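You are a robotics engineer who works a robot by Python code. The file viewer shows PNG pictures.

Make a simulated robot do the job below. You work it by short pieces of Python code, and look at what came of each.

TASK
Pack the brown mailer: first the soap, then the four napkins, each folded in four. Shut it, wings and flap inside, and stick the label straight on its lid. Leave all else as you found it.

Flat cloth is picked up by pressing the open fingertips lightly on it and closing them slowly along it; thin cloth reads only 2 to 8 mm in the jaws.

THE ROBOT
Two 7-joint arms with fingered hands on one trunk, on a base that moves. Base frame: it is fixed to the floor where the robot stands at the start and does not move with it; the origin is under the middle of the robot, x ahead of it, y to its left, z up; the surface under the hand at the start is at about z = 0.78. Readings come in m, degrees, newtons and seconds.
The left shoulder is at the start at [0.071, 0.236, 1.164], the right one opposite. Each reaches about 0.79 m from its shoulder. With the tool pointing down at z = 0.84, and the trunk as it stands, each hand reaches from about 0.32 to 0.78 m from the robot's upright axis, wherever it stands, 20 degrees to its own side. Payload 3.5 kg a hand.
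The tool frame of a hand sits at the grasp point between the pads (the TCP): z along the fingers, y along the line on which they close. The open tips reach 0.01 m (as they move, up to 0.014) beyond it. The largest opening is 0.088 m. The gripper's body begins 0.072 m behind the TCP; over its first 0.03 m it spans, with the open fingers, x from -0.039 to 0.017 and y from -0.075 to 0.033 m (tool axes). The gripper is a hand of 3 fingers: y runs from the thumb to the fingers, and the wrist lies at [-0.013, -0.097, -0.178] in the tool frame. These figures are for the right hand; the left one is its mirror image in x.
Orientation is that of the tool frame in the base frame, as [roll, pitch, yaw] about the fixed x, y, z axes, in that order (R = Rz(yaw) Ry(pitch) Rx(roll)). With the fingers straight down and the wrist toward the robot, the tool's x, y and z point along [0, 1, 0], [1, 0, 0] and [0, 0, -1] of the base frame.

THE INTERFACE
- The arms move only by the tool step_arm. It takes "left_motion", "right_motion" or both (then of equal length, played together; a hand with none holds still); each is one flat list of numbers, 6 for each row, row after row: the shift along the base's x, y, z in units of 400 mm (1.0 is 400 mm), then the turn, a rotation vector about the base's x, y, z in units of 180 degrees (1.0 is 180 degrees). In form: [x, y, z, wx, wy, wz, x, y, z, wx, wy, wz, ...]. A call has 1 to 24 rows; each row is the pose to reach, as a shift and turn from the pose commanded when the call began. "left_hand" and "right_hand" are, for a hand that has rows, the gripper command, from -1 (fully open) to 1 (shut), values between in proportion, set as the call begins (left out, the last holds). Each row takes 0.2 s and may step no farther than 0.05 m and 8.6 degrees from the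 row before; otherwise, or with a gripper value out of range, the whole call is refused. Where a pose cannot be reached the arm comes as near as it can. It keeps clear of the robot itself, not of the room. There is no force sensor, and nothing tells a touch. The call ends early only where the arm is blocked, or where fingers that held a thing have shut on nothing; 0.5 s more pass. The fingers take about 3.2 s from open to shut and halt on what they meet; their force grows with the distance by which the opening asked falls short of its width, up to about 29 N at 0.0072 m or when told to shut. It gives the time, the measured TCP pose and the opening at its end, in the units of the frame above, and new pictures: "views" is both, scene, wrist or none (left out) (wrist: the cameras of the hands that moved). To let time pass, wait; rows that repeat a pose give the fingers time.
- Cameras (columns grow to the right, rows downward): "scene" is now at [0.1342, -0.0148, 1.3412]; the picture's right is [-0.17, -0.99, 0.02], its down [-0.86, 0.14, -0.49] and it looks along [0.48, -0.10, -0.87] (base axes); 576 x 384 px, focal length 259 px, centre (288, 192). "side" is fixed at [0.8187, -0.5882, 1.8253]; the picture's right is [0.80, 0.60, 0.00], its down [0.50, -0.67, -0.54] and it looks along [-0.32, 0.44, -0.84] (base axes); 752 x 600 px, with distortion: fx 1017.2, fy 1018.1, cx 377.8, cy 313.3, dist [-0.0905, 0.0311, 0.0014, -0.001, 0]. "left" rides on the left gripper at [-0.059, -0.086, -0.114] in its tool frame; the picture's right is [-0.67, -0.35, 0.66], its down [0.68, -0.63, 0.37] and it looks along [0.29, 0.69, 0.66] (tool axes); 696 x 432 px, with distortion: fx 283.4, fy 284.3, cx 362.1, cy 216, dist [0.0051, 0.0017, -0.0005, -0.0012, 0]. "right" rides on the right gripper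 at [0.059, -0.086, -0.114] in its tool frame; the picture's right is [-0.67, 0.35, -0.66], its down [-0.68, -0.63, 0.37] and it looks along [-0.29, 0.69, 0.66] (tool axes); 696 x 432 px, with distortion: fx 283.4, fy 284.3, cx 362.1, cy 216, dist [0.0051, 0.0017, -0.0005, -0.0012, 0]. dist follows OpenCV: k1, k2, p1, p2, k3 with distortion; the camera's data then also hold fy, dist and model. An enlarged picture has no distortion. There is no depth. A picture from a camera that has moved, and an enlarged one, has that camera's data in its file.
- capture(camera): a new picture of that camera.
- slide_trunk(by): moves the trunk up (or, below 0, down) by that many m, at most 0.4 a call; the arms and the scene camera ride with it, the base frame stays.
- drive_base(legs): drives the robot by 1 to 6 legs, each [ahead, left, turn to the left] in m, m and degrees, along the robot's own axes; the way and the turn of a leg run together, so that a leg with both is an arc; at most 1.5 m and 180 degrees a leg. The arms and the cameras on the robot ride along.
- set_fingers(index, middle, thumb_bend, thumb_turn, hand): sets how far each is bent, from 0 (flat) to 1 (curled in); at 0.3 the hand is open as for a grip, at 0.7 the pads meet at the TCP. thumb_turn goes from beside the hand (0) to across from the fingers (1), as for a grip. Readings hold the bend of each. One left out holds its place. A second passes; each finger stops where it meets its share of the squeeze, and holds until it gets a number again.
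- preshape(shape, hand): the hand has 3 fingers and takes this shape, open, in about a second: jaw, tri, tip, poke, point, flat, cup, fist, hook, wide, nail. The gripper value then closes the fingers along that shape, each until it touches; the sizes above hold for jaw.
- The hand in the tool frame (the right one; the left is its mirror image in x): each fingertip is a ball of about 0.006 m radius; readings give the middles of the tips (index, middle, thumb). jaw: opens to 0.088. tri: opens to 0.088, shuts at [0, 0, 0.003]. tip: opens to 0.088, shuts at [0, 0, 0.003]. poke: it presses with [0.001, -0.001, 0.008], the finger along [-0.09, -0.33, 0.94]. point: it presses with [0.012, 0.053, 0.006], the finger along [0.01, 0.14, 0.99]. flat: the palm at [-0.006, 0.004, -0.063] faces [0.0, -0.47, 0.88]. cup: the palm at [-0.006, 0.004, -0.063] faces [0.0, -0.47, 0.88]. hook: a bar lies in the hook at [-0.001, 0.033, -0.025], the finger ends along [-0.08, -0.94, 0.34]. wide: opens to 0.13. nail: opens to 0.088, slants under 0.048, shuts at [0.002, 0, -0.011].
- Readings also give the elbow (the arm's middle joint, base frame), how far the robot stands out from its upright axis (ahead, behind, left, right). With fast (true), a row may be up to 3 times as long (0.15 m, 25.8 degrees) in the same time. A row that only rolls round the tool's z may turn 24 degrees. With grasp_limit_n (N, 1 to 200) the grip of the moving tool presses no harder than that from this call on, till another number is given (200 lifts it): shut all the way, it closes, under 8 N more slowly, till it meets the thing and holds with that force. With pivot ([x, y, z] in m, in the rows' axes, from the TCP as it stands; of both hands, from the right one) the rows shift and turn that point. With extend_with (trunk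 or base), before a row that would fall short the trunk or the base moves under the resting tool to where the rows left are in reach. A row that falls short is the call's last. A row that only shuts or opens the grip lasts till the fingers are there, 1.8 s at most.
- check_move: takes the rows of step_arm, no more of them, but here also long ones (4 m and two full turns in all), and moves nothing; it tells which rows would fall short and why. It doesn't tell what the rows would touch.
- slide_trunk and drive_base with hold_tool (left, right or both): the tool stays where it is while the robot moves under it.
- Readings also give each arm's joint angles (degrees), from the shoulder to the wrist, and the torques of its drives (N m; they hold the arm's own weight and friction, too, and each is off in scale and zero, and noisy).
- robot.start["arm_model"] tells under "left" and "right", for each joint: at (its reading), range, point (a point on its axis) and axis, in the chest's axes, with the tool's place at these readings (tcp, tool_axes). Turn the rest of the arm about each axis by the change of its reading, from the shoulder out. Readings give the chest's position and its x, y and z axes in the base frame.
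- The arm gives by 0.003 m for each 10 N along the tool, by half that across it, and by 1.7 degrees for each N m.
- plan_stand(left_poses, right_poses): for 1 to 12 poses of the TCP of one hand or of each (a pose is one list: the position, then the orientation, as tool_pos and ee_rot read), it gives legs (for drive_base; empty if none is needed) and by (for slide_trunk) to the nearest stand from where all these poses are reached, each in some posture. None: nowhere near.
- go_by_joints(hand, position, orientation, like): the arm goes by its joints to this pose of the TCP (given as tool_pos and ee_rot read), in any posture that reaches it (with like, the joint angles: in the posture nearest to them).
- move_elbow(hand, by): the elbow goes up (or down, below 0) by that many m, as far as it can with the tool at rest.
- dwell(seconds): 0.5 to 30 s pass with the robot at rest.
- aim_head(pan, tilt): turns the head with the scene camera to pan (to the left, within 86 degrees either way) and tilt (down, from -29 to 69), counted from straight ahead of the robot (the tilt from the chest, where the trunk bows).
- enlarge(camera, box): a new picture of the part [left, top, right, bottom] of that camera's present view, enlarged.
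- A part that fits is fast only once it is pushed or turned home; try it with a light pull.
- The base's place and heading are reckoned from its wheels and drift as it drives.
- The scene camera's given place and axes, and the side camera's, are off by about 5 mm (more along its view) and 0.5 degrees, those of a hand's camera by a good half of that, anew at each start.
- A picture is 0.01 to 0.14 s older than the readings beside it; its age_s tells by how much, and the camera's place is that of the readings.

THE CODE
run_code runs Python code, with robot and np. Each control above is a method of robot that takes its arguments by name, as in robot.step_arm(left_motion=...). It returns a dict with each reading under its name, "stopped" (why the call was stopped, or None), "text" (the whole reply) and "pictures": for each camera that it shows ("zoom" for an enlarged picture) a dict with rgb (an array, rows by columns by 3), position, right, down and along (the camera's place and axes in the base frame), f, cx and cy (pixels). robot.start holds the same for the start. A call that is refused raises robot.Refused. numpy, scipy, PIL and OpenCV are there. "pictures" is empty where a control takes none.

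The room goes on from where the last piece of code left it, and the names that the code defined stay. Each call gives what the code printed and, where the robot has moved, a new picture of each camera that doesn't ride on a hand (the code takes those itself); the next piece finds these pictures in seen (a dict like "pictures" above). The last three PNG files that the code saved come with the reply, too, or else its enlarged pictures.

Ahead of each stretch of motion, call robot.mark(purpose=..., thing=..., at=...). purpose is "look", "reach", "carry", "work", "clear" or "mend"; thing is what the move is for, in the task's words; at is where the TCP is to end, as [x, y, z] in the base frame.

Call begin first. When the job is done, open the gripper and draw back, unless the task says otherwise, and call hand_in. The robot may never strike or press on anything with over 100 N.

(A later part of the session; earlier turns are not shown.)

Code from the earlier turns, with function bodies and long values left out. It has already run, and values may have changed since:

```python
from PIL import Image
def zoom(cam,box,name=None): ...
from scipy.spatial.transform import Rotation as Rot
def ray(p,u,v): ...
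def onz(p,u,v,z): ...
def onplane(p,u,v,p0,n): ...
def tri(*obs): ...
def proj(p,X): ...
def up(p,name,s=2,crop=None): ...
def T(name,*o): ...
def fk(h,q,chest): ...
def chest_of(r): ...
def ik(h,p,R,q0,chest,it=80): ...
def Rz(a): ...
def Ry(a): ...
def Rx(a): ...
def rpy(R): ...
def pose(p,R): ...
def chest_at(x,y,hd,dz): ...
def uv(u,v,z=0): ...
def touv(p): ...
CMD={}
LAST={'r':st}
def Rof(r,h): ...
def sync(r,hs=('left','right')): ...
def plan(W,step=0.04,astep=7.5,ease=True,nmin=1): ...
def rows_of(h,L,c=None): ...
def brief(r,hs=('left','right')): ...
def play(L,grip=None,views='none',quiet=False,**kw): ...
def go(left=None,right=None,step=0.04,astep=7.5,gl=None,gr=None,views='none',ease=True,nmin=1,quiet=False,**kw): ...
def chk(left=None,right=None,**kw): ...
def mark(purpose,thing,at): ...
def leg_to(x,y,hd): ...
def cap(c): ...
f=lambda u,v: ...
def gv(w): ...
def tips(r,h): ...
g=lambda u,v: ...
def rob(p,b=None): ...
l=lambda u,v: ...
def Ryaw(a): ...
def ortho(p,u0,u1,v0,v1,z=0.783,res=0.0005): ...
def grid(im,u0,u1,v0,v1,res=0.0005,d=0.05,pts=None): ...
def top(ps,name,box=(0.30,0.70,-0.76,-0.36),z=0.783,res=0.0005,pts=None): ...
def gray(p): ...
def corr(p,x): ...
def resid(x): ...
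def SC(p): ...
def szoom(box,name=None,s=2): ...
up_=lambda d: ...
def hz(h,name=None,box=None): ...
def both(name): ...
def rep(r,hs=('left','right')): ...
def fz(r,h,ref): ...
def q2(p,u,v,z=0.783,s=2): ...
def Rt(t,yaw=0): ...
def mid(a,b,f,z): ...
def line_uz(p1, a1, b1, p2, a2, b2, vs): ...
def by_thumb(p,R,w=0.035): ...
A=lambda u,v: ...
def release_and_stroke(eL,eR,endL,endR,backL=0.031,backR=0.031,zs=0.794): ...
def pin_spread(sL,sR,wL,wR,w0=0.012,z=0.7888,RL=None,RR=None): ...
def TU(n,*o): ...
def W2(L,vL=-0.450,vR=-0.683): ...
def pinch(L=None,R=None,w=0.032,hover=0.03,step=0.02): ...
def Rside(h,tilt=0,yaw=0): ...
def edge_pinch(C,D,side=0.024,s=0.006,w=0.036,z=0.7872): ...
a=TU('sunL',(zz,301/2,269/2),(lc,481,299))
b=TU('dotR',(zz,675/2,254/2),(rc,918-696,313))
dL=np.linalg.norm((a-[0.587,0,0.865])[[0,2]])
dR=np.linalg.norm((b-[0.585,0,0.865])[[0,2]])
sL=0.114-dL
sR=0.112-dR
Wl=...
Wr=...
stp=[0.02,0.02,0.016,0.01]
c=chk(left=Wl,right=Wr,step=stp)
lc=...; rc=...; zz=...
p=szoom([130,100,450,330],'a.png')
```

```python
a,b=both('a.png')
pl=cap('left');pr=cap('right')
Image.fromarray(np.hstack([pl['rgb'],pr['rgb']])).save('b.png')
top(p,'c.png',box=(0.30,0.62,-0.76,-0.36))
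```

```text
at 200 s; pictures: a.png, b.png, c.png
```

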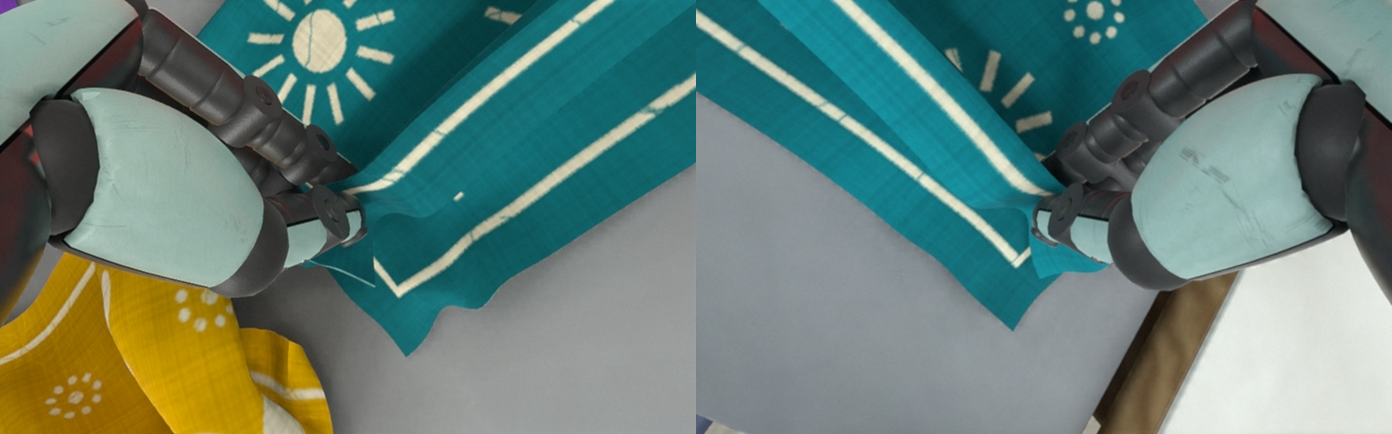

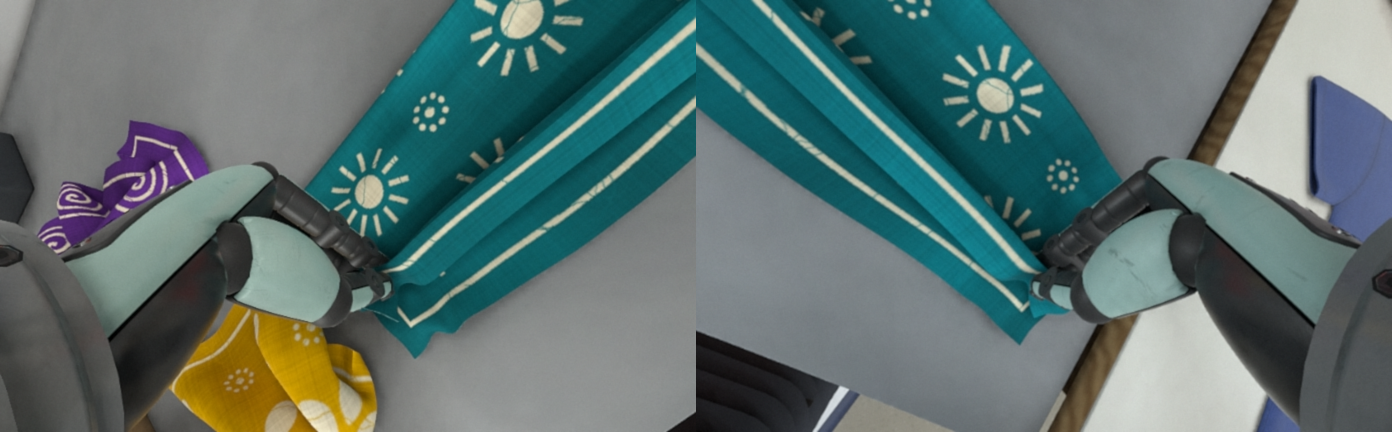

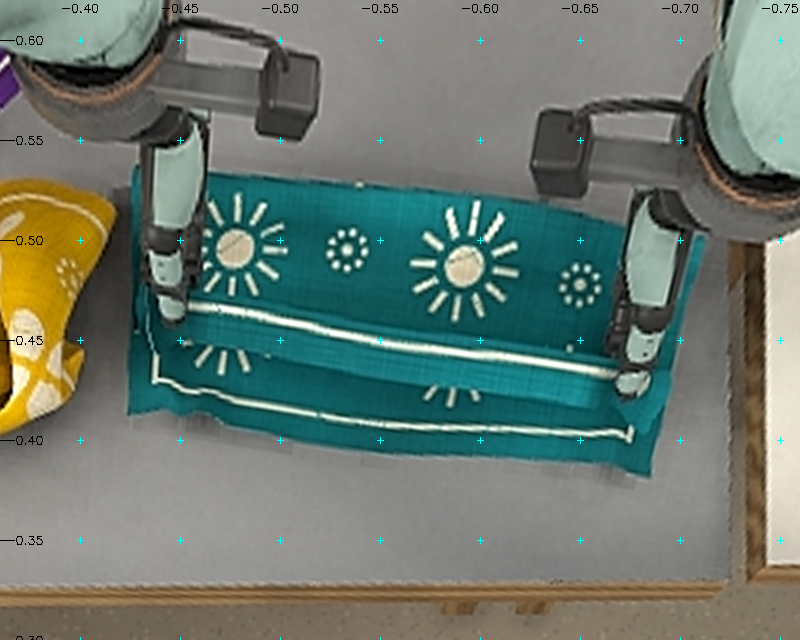

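```python
pL,RL=CMD['left'];pR,RR=CMD['right']
d=uv(0.008,0,0)
mark('clear','teal napkin',pL+up_(0.08))
r=go(left=[(pL+d+up_(0.006),RL)],right=[(pR+d+up_(0.006),RR)],gl=gv(0.035),gr=gv(0.035),nmin=6,quiet=True)
rep(r)
a,b=both('a.png')
r=go(left=[(pL+d+up_(0.035),RL),(pL+d+up_(0.09),Rt(12,-7))],right=[(pR+d+up_(0.035),RR),(pR+d+up_(0.09),Rt(12,-7))],step=[0.015,0.035],quiet=True)
rep(r)
p=szoom([190,130,390,260],'b.png')
pl=cap('left');pr=cap('right')
Image.fromarray(np.hstack([pl['rgb'],pr['rgb']])).save('c.png')
```

```text
left uv [ 0.468  -0.448   0.8087] w 0.0351 tips [[0.4869, -0.4558, 0.7943], [0.4881, -0.4411, 0.7953], [0.4453, -0.4453, 0.8169]] tq [13.95, 1.9, 6.12, 1.97, 0.03, -0.02, 0.0]
right uv [ 0.4325 -0.6672  0.8088] w 0.0362 tips [[0.4527, -0.6646, 0.795], [0.4512, -0.6781, 0.7959], [0.4105, -0.6638, 0.8185]] tq [11.58, 3.75, 5.01, 3.22, -0.06, 0.09, 0.03]
left uv [ 0.4684 -0.4475  0.8929] w 0.0351 tips [[0.4905, -0.4556, 0.8846], [0.4913, -0.4409, 0.8853], [0.4443, -0.4447, 0.8944]] tq [13.12, 2.65, 6.88, 1.4, -0.11, -0.03, -0.05]
right uv [ 0.4327 -0.6676  0.8927] w 0.0362 tips [[0.456, -0.6653, 0.8849], [0.4542, -0.6788, 0.8857], [0.4089, -0.664, 0.8959]] tq [11.44, 4.25, 5.02, 2.17, -0.11, -0.06, 0.0]
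at 203 s; pictures: scene, side, a.png, b.png, c.png
```

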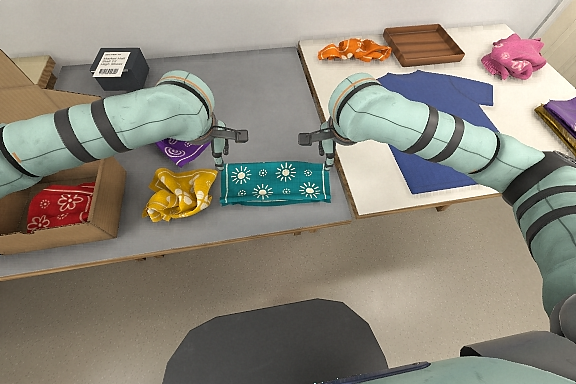

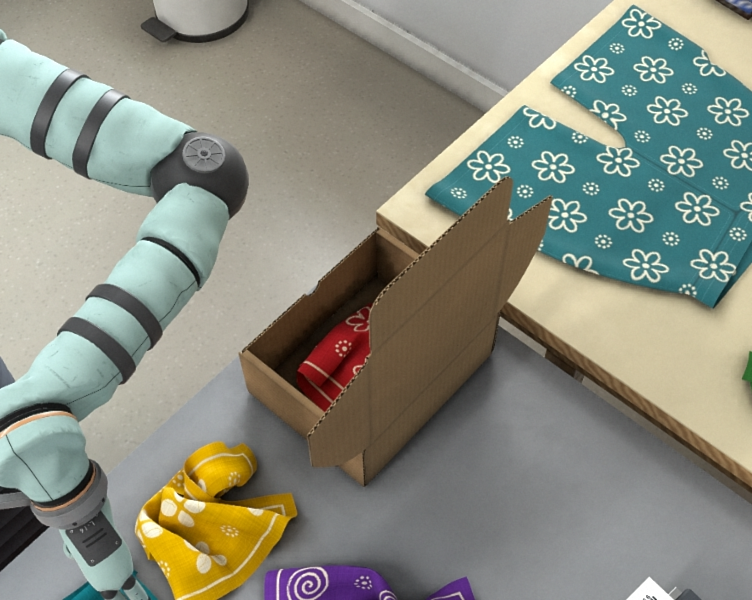

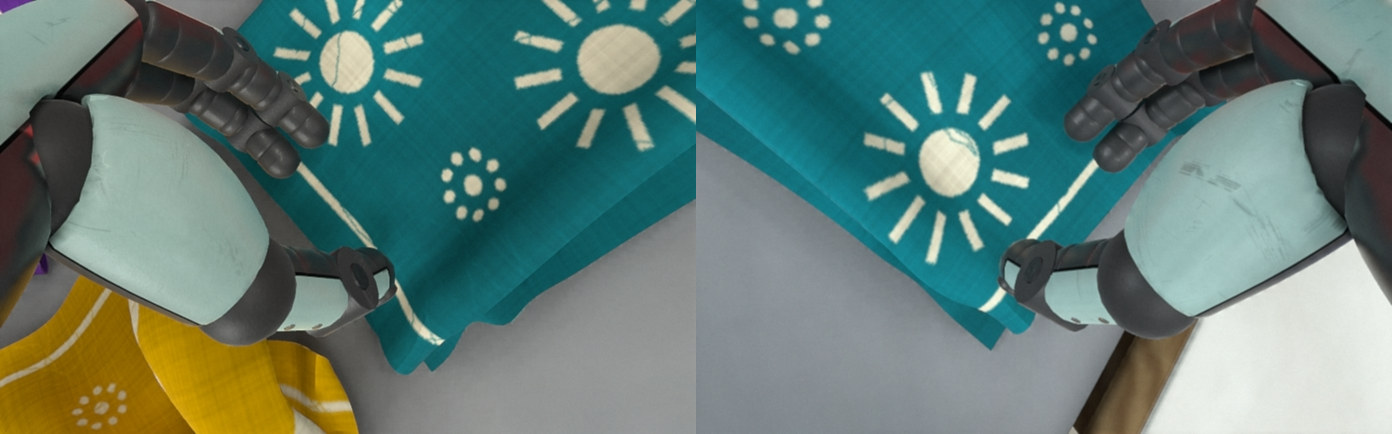

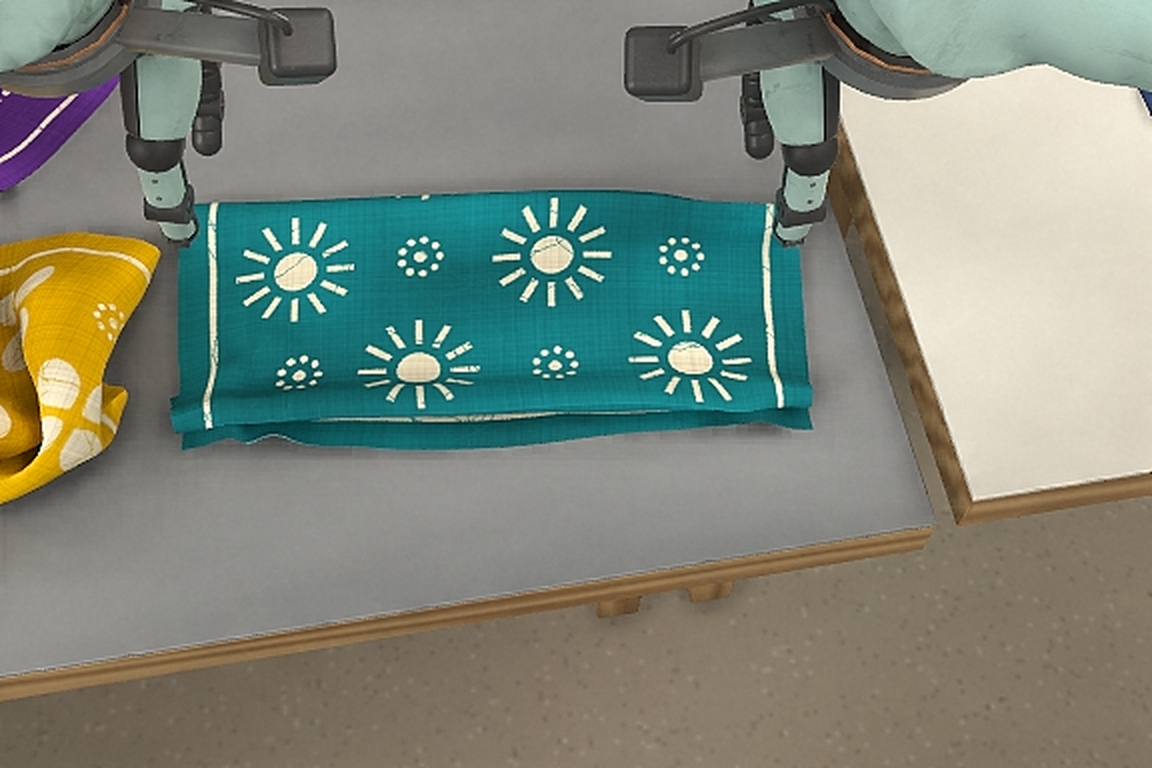

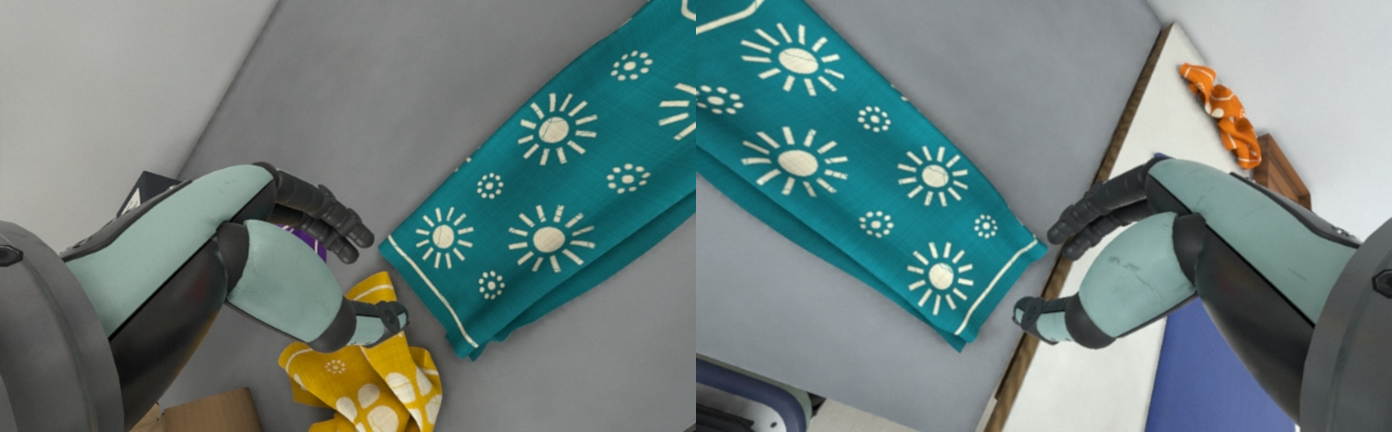

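```python
print(LAST['r']['time_s'])
p=szoom([190,130,390,260])
top(p,'a.png',box=(0.33,0.62,-0.76,-0.36),z=0.785)
for n,(a_,b_) in dict(NLb=(183,449),NRb=(812,430),FL=(183,208),FR=(797,205),NLt=(173,425),NRt=(812,403),Fm=(490,194),Nm=(490,412),Nmb=(490,447)).items():
    print(n,q2(p,a_,b_,0.785))
```

```text
203.4
NLb [ 0.4114 -0.4246  0.785 ]
NRb [ 0.3788 -0.6851  0.785 ]
FL [ 0.5344 -0.4303  0.785 ]
FR [ 0.4935 -0.7079  0.785 ]
NLt [ 0.4233 -0.421   0.785 ]
NRt [ 0.3914 -0.6884  0.785 ]
Fm [ 0.5211 -0.5691  0.785 ]
Nm [ 0.4087 -0.5523  0.785 ]
Nmb [ 0.3923 -0.5499  0.785 ]
at 203 s; pictures: a.png
```

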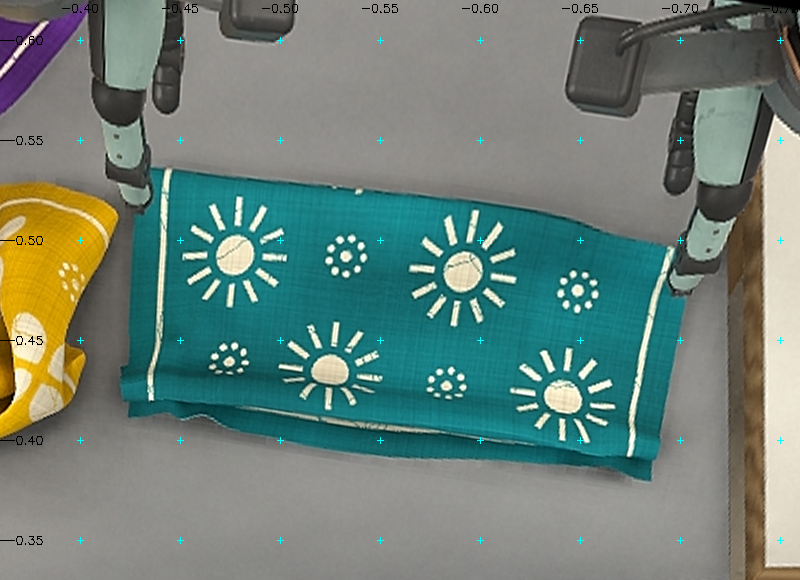

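```python
P=uv(0.458,-0.561,0.789); Q=Ryaw(-97.5)@Rot.from_euler('x',0,degrees=True).as_matrix()
WL=[(uv(0.46,-0.50,0.89),Ryaw(-55)),(P+up_(0.04),Q),(P,Q)]
WR=[(uv(0.41,-0.74,0.95),Rt(8,-5)),(uv(0.38,-0.78,0.98),Rt(0,0)),(uv(0.38,-0.78,0.98),Rt(0,0))]
r=chk(left=WL,right=WR)
print(r['text'])
```

```text
15 rows; ['every row is in reach']
every row is in reach
left fingertips at the last pose, as now bent (base frame): [[0.397, -0.62, 0.786], [0.411, -0.623, 0.786], [0.413, -0.574, 0.786]]
right fingertips at the last pose, as now bent (base frame): [[0.335, -0.807, 0.977], [0.334, -0.821, 0.977], [0.287, -0.808, 0.978]]
at 203 s; pictures: scene, side
```

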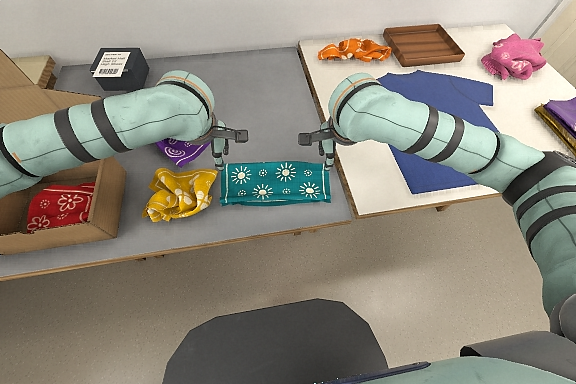

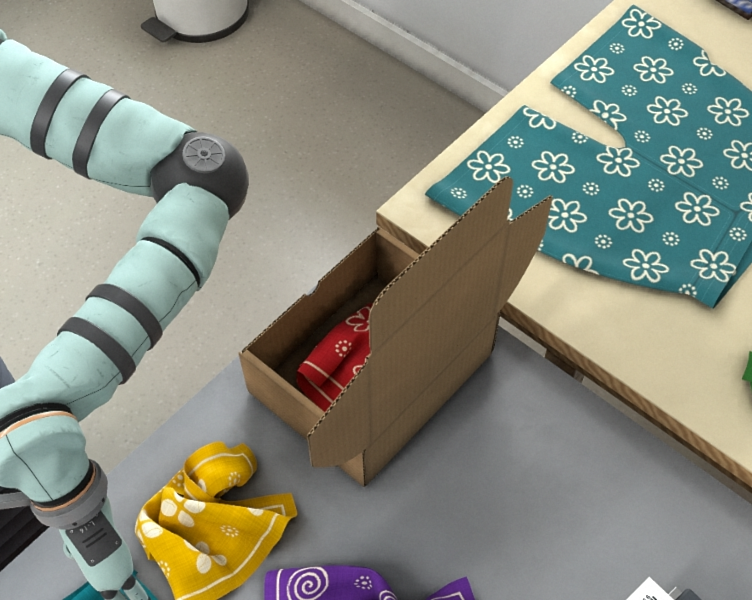

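```python
mark('reach','teal napkin',P)
WL=[(uv(0.46,-0.50,0.885),Ryaw(-55)),(P+up_(0.04),Q),(P+up_(0.012),Q),(P,Q)]
e=(uv(0.38,-0.77,0.97),Rt(0,0))
WR=[(uv(0.40,-0.74,0.945),Rt(6,-3)),e,e,e]
r=go(left=WL,right=WR,step=[0.04,0.04,0.02,0.007],gl=gv(0.04),quiet=True); rep(r,['left'])
for _ in range(2):
    r=go(left=[(P,Q)],gl=1,quiet=True,grasp_limit_n=7)
    if r['left_width']<0.006: break
rep(r,['left'])
mark('work','teal napkin',P+up_(0.07))
r=go(left=[(P+up_(0.02),Q),(P+up_(0.07),Q)],step=[0.01,0.02],gl=1,grasp_limit_n=15,quiet=True); rep(r,['left'])
p=szoom([190,110,390,240],'a.png')
pl=cap('left');pr=cap('right')
Image.fromarray(np.hstack([pl['rgb'],pr['rgb']])).save('c.png')
```

```text
left uv [ 0.4587 -0.5604  0.7904] w 0.0391 tips [[0.4501, -0.5844, 0.7859], [0.4643, -0.5877, 0.7874], [0.4628, -0.5333, 0.7881]] tq [10.87, 1.37, 3.62, 2.73, -0.02, -0.12, -0.08]
left uv [ 0.4584 -0.5602  0.7911] w 0.0 tips [[0.4513, -0.5607, 0.788], [0.4671, -0.564, 0.787], [0.4599, -0.5494, 0.7886]] tq [11.41, 0.71, 3.43, 1.94, -0.08, -0.01, -0.06]
left uv [ 0.4579 -0.56    0.8587] w 0.0 tips [[0.4522, -0.5599, 0.855], [0.4666, -0.5635, 0.8564], [0.4592, -0.5495, 0.8554]] tq [14.33, 1.4, 6.05, 2.51, 0.4, 0.3, 0.0]
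at 212 s; pictures: scene, side, a.png, c.png
```

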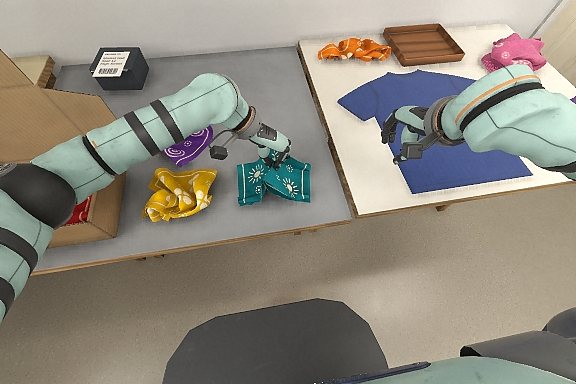

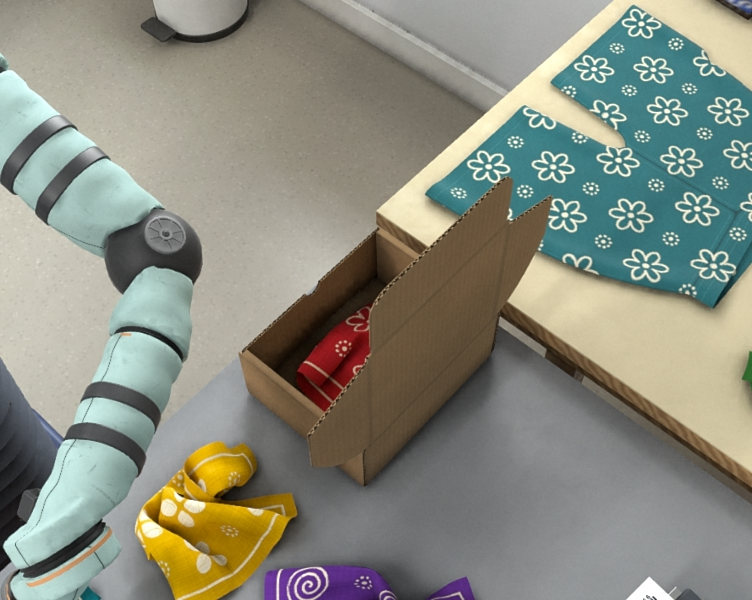

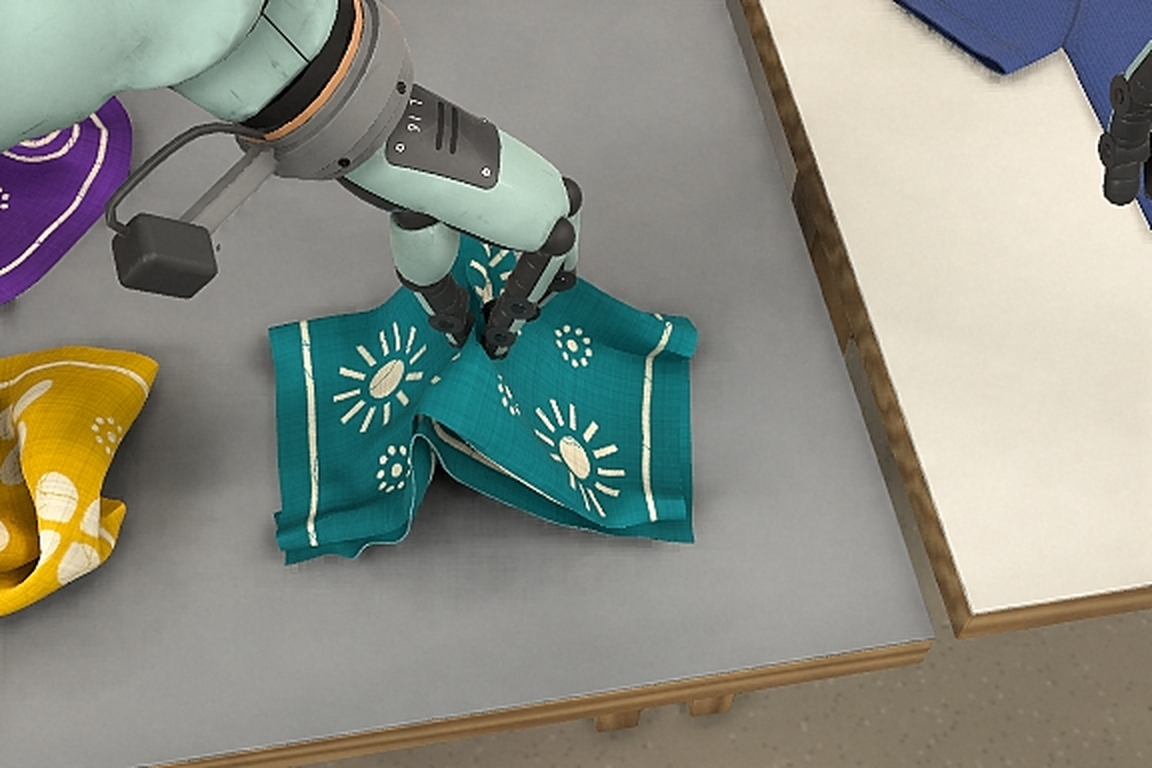

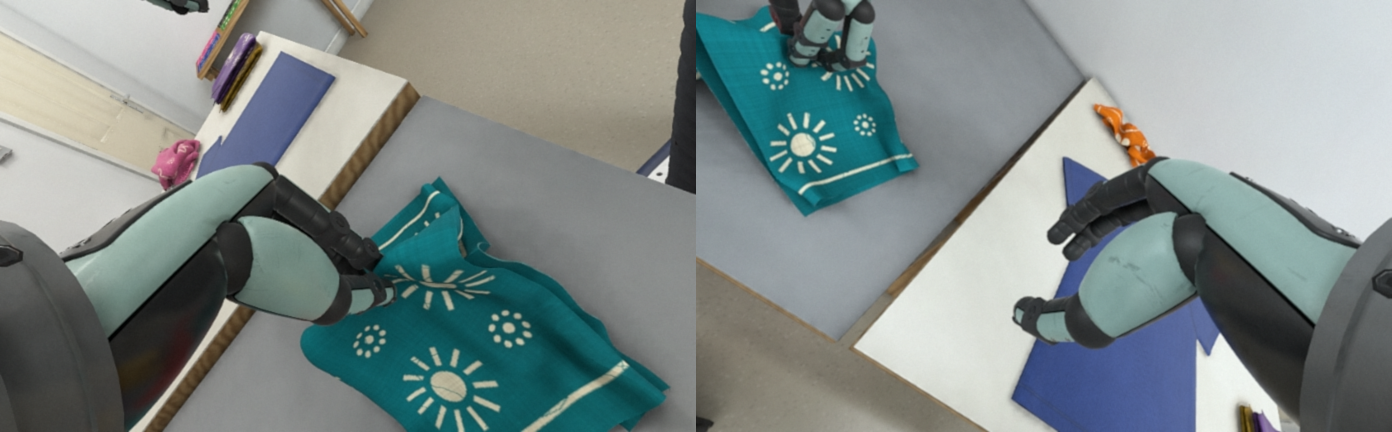

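```python
mark('carry','teal napkin',uv(0.46,-0.44,1.03))
r=go(left=[(P+up_(0.14),Q),(uv(0.43,-0.55,0.985),Ryaw(-93)),(uv(0.40,-0.53,1.03),Ryaw(-90))],step=[0.025,0.03,0.03],quiet=True); rep(r,['left'])
b=uv(0.04,-0.42,0)
r=robot.drive_base(legs=[leg_to(b[0],b[1],-5.0)]); sync(r); print(r['robot x, y, heading'],r['stopped']); rep(r)
p=szoom([90,90,370,290],'a.png')
pl=cap('left');pr=cap('right')
Image.fromarray(np.hstack([pl['rgb'],pr['rgb']])).save('c.png')
```

```text
left uv [ 0.4002 -0.5294  1.0299] w 0.0 tips [[0.3945, -0.53, 1.0262], [0.4093, -0.5307, 1.0257], [0.4002, -0.5188, 1.0266]] tq [12.73, 3.44, 6.77, 0.94, 0.25, 0.34, 0.0]
[-0.0018, -0.4152, -4.9] None
left uv [ 0.464  -0.4382  1.0287] w 0.0 tips [[0.4583, -0.4389, 1.025], [0.4731, -0.4394, 1.0244], [0.4639, -0.4276, 1.0254]] tq [13.45, 2.18, 6.45, 1.22, 0.13, 0.43, -0.04]
right uv [ 0.4456 -0.6781  0.9695] w 0.0362 tips [[0.4695, -0.6729, 0.9665], [0.4692, -0.6865, 0.9674], [0.4214, -0.6776, 0.9677]] tq [6.78, 7.21, 4.84, 1.21, -0.32, 0.09, 0.01]
at 217 s; pictures: scene, side, a.png, c.png
```

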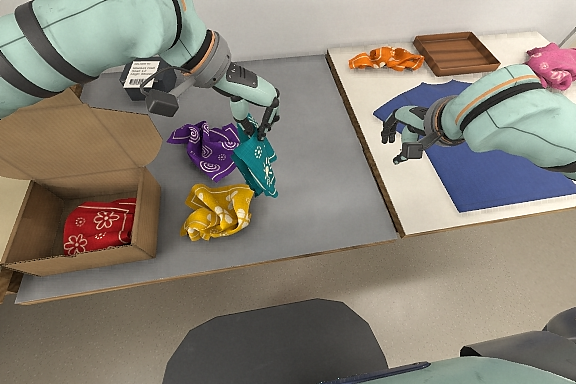

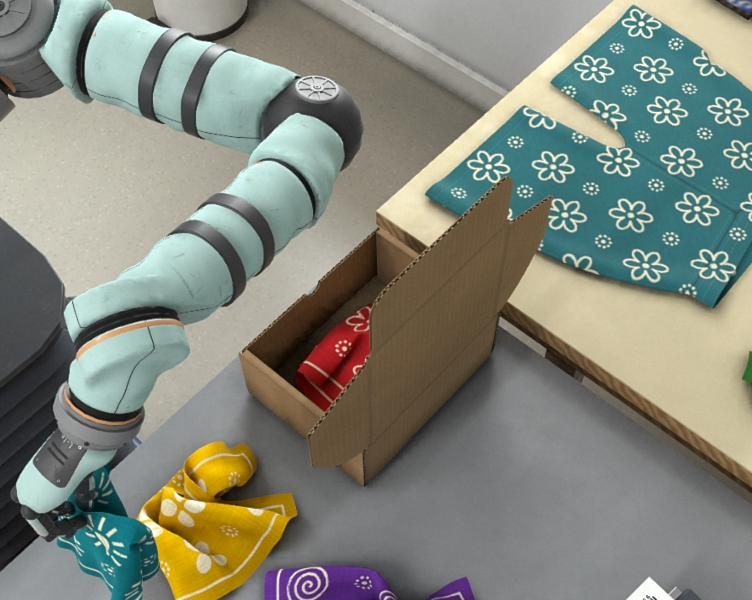

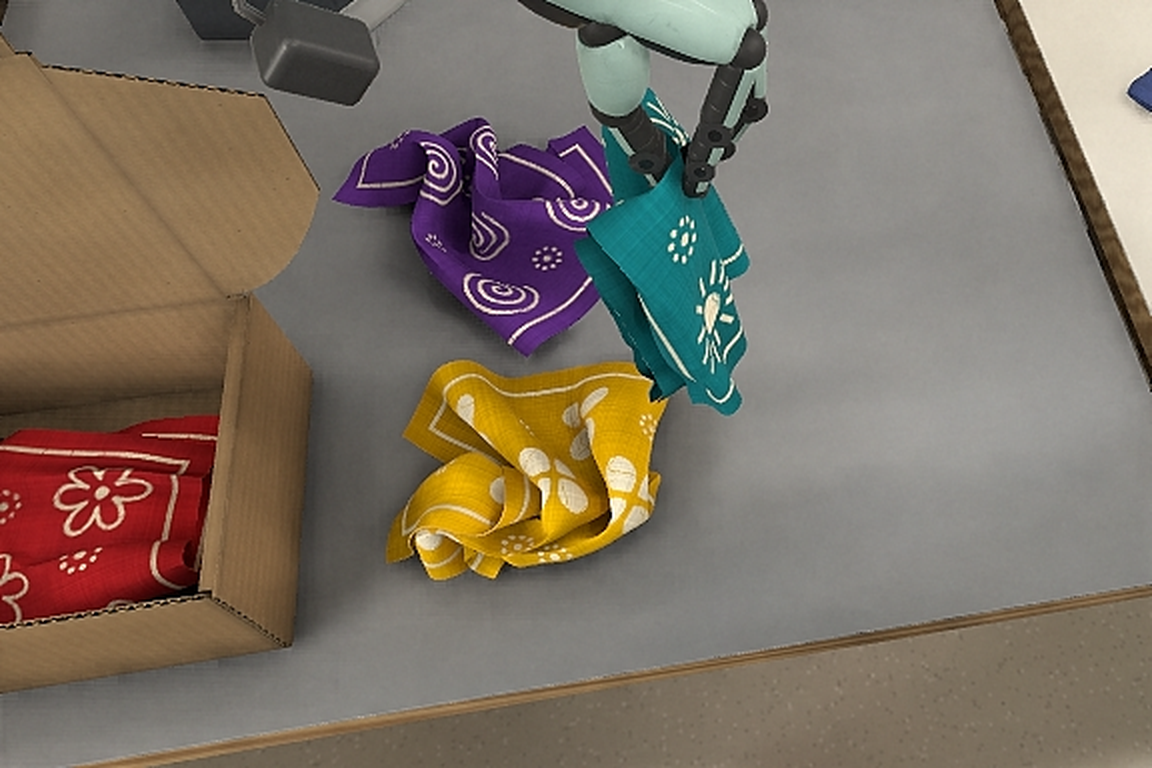

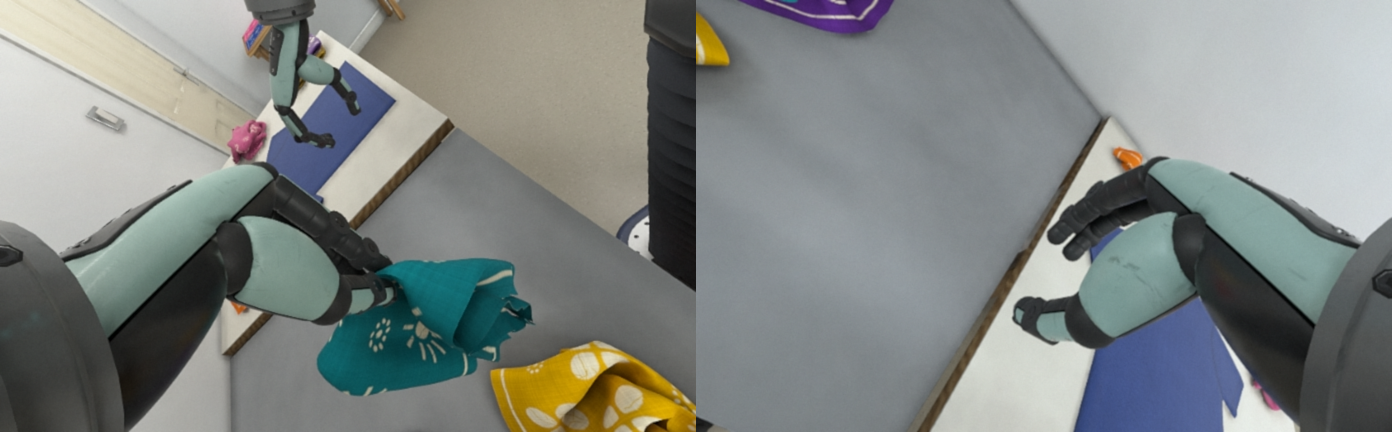

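```python
print(q2(p,208,597,0.868),q2(p,249,296,0.868),q2(p,290,648,0.781))
Q=Ryaw(-90)
W=[(uv(0.46,v,z),Q) for v,z in [(-0.30,0.995),(-0.20,0.948),(-0.135,0.902),(-0.075,0.86),(-0.045,0.842),(-0.023,0.826)]]
r=chk(left=W)
if 'fall short' not in r['text']:
    mark('carry','teal napkin',W[-1][0])
    r=go(left=W,step=[0.035,0.03,0.02,0.015,0.012,0.012],quiet=True); rep(r,['left'])
    p=szoom([0,140,200,290],'a.png')
    pl=cap('left'); up(pl,'b.png',1.5)
```

```text
[ 0.3714 -0.1868  0.868 ] [ 0.5496 -0.1881  0.868 ] [ 0.3703 -0.1902  0.781 ]
13 rows; every row is in reach
left uv [ 0.4586 -0.0249  0.8271] w 0.0 tips [[0.453, -0.0255, 0.8234], [0.4678, -0.0261, 0.8229], [0.4586, -0.0143, 0.8238]] tq [8.22, 9.62, 6.01, 1.25, 0.36, 0.12, 0.02]
at 224 s; pictures: scene, side, a.png, b.png
```

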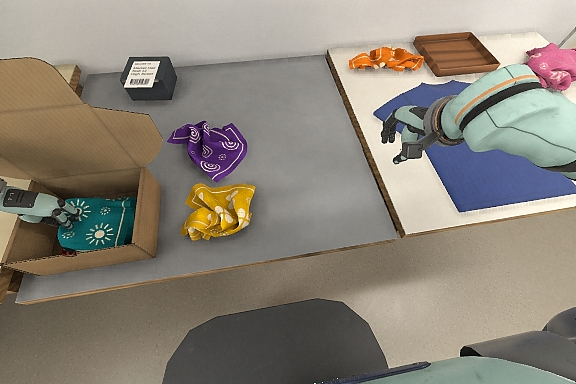

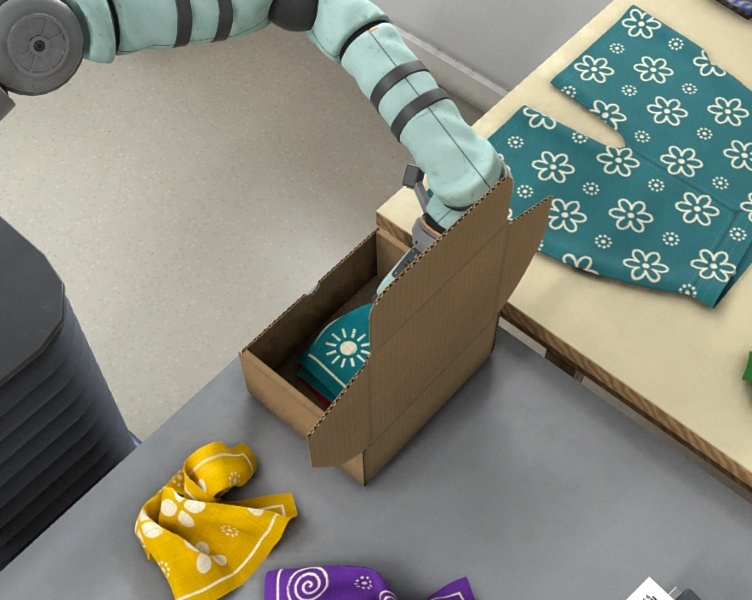

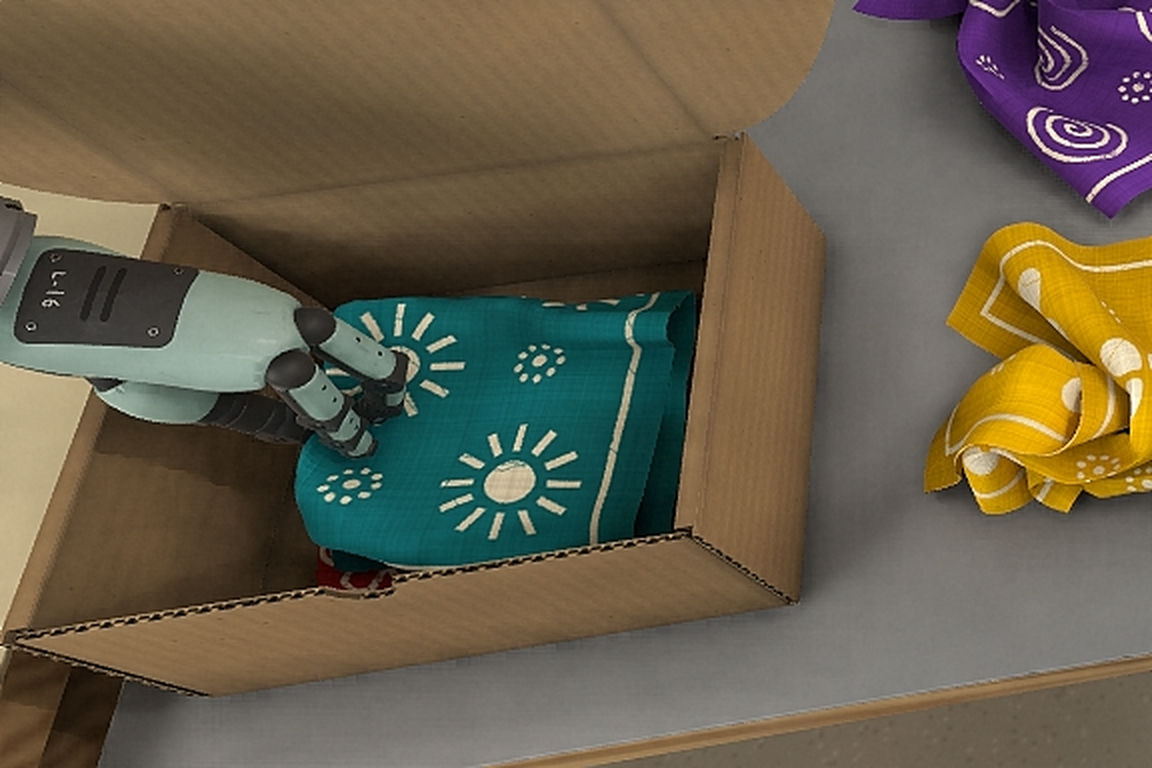

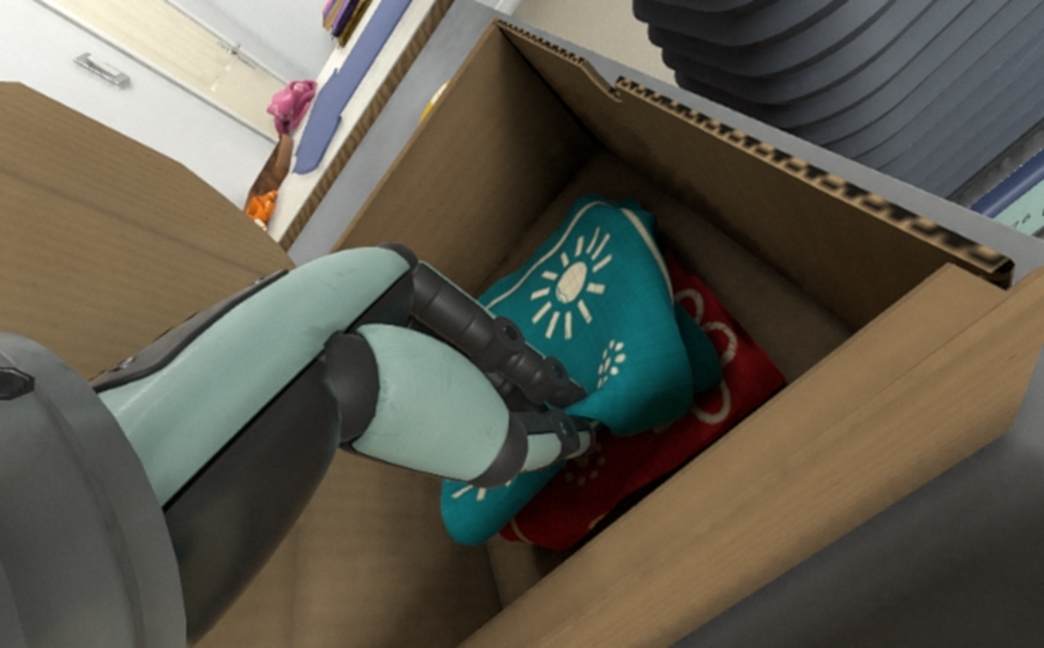

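```python
py=szoom([170,175,270,250],'a.png')
ps=zoom('side',[125,425,325,600]); up(ps,'b.png',1.5)
pp=szoom([158,110,258,190],'c.png')
print(py['rgb'].shape,ps['rgb'].shape,pp['rgb'].shape)
```

```text
(384, 576, 3) (599, 752, 3) (384, 576, 3)
at 224 s; pictures: a.png, b.png, c.png
```

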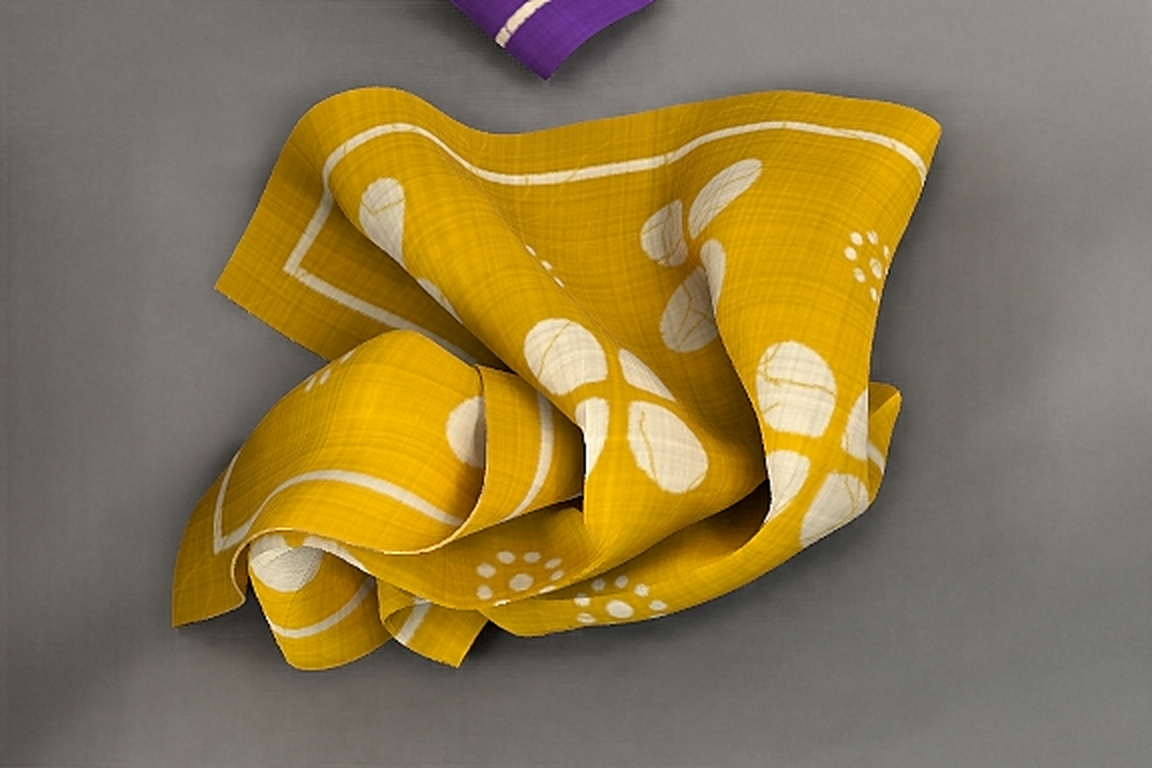

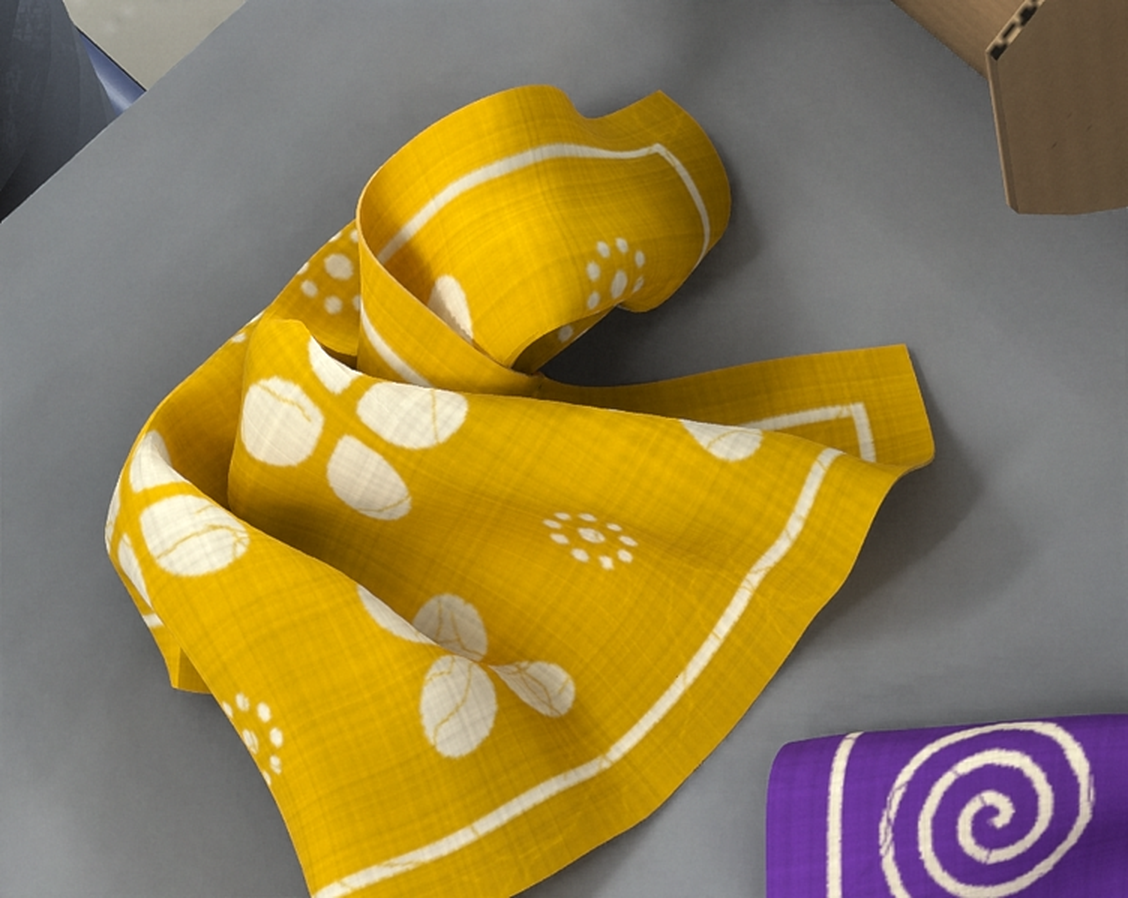

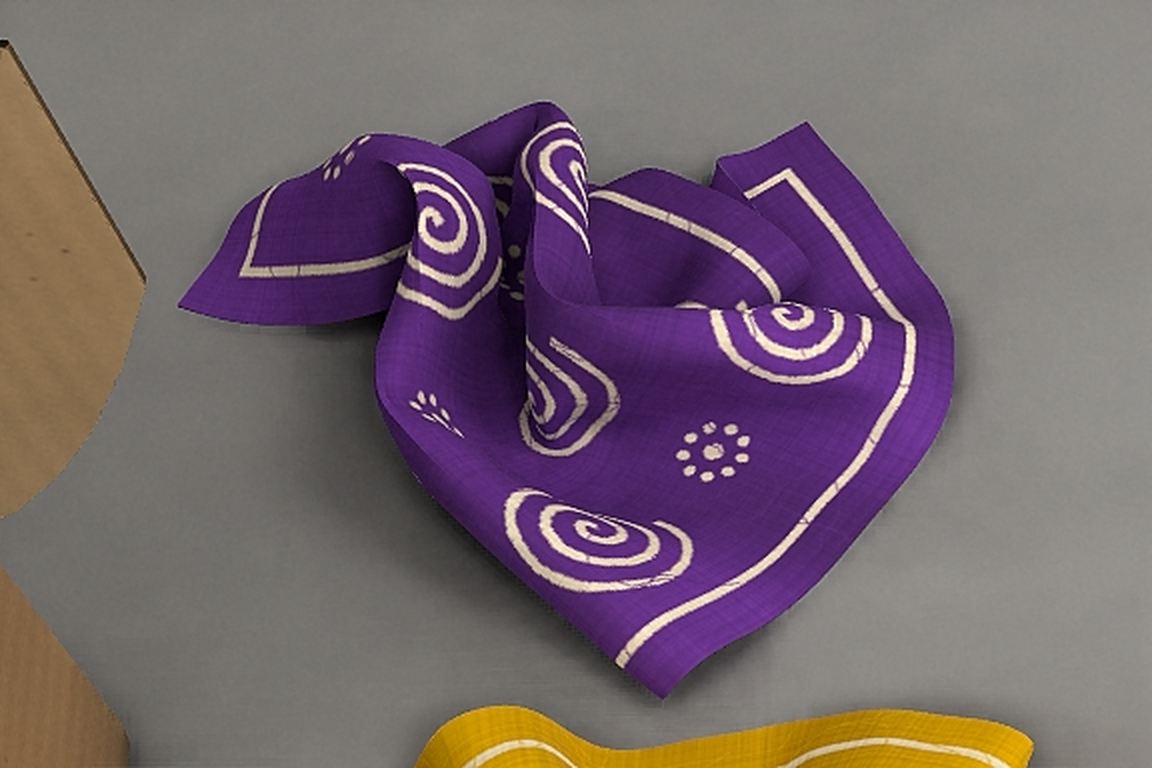

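```python
def t2(n,a,b): return TU(n,(py,a[0]/2,a[1]/2),(ps,b[0]/1.5,b[1]/1.5))
t2('A',(216,289),(905,345)); t2('A line',(286,270),(861,406)); t2('B',(173,627),(660,92)); t2('B line',(219,549),(657,149))
t2('dots',(520,581),(340,266)); t2('clover mid',(615,385),(345,415)); t2('clover far',(695,243),(490,665)); t2('clover right',(825,450),(140,495))
t2('dots r',(876,268),(250,740)); t2('tip r',(898,386),(175,688)); t2('hump line',(375,130),(815,480)); t2('loop',(430,550),(362,195))
top(py,'a.png',box=(0.36,0.58,-0.46,-0.18),z=0.785,res=0.0003)
```

```text
A [ 0.5001 -0.2451  0.773 ] [0.0, 0.0]
A line [ 0.5028 -0.2614  0.7729] [0.0001, 0.0001]
B [ 0.416  -0.2378  0.7723] [0.0001, 0.0001]
B line [ 0.4292 -0.2502  0.7811] [0.0, 0.0]
dots [ 0.4045 -0.3189  0.797 ] [0.0001, 0.0001]
clover mid [ 0.4386 -0.3443  0.8159] [0.0003, 0.0003]
clover far [ 0.4891 -0.358   0.7844] [0.0012, 0.0012]
clover right [ 0.4183 -0.3855  0.8121] [0.0015, 0.0015]
dots r [ 0.4686 -0.4018  0.7975] [0.0005, 0.0005]
tip r [ 0.4439 -0.4033  0.7853] [0.0005, 0.0005]
hump line [ 0.5184 -0.2889  0.8052] [0.0015, 0.0015]
loop [ 0.4051 -0.3068  0.8182] [0.0019, 0.0019]
at 224 s; pictures: a.png
```

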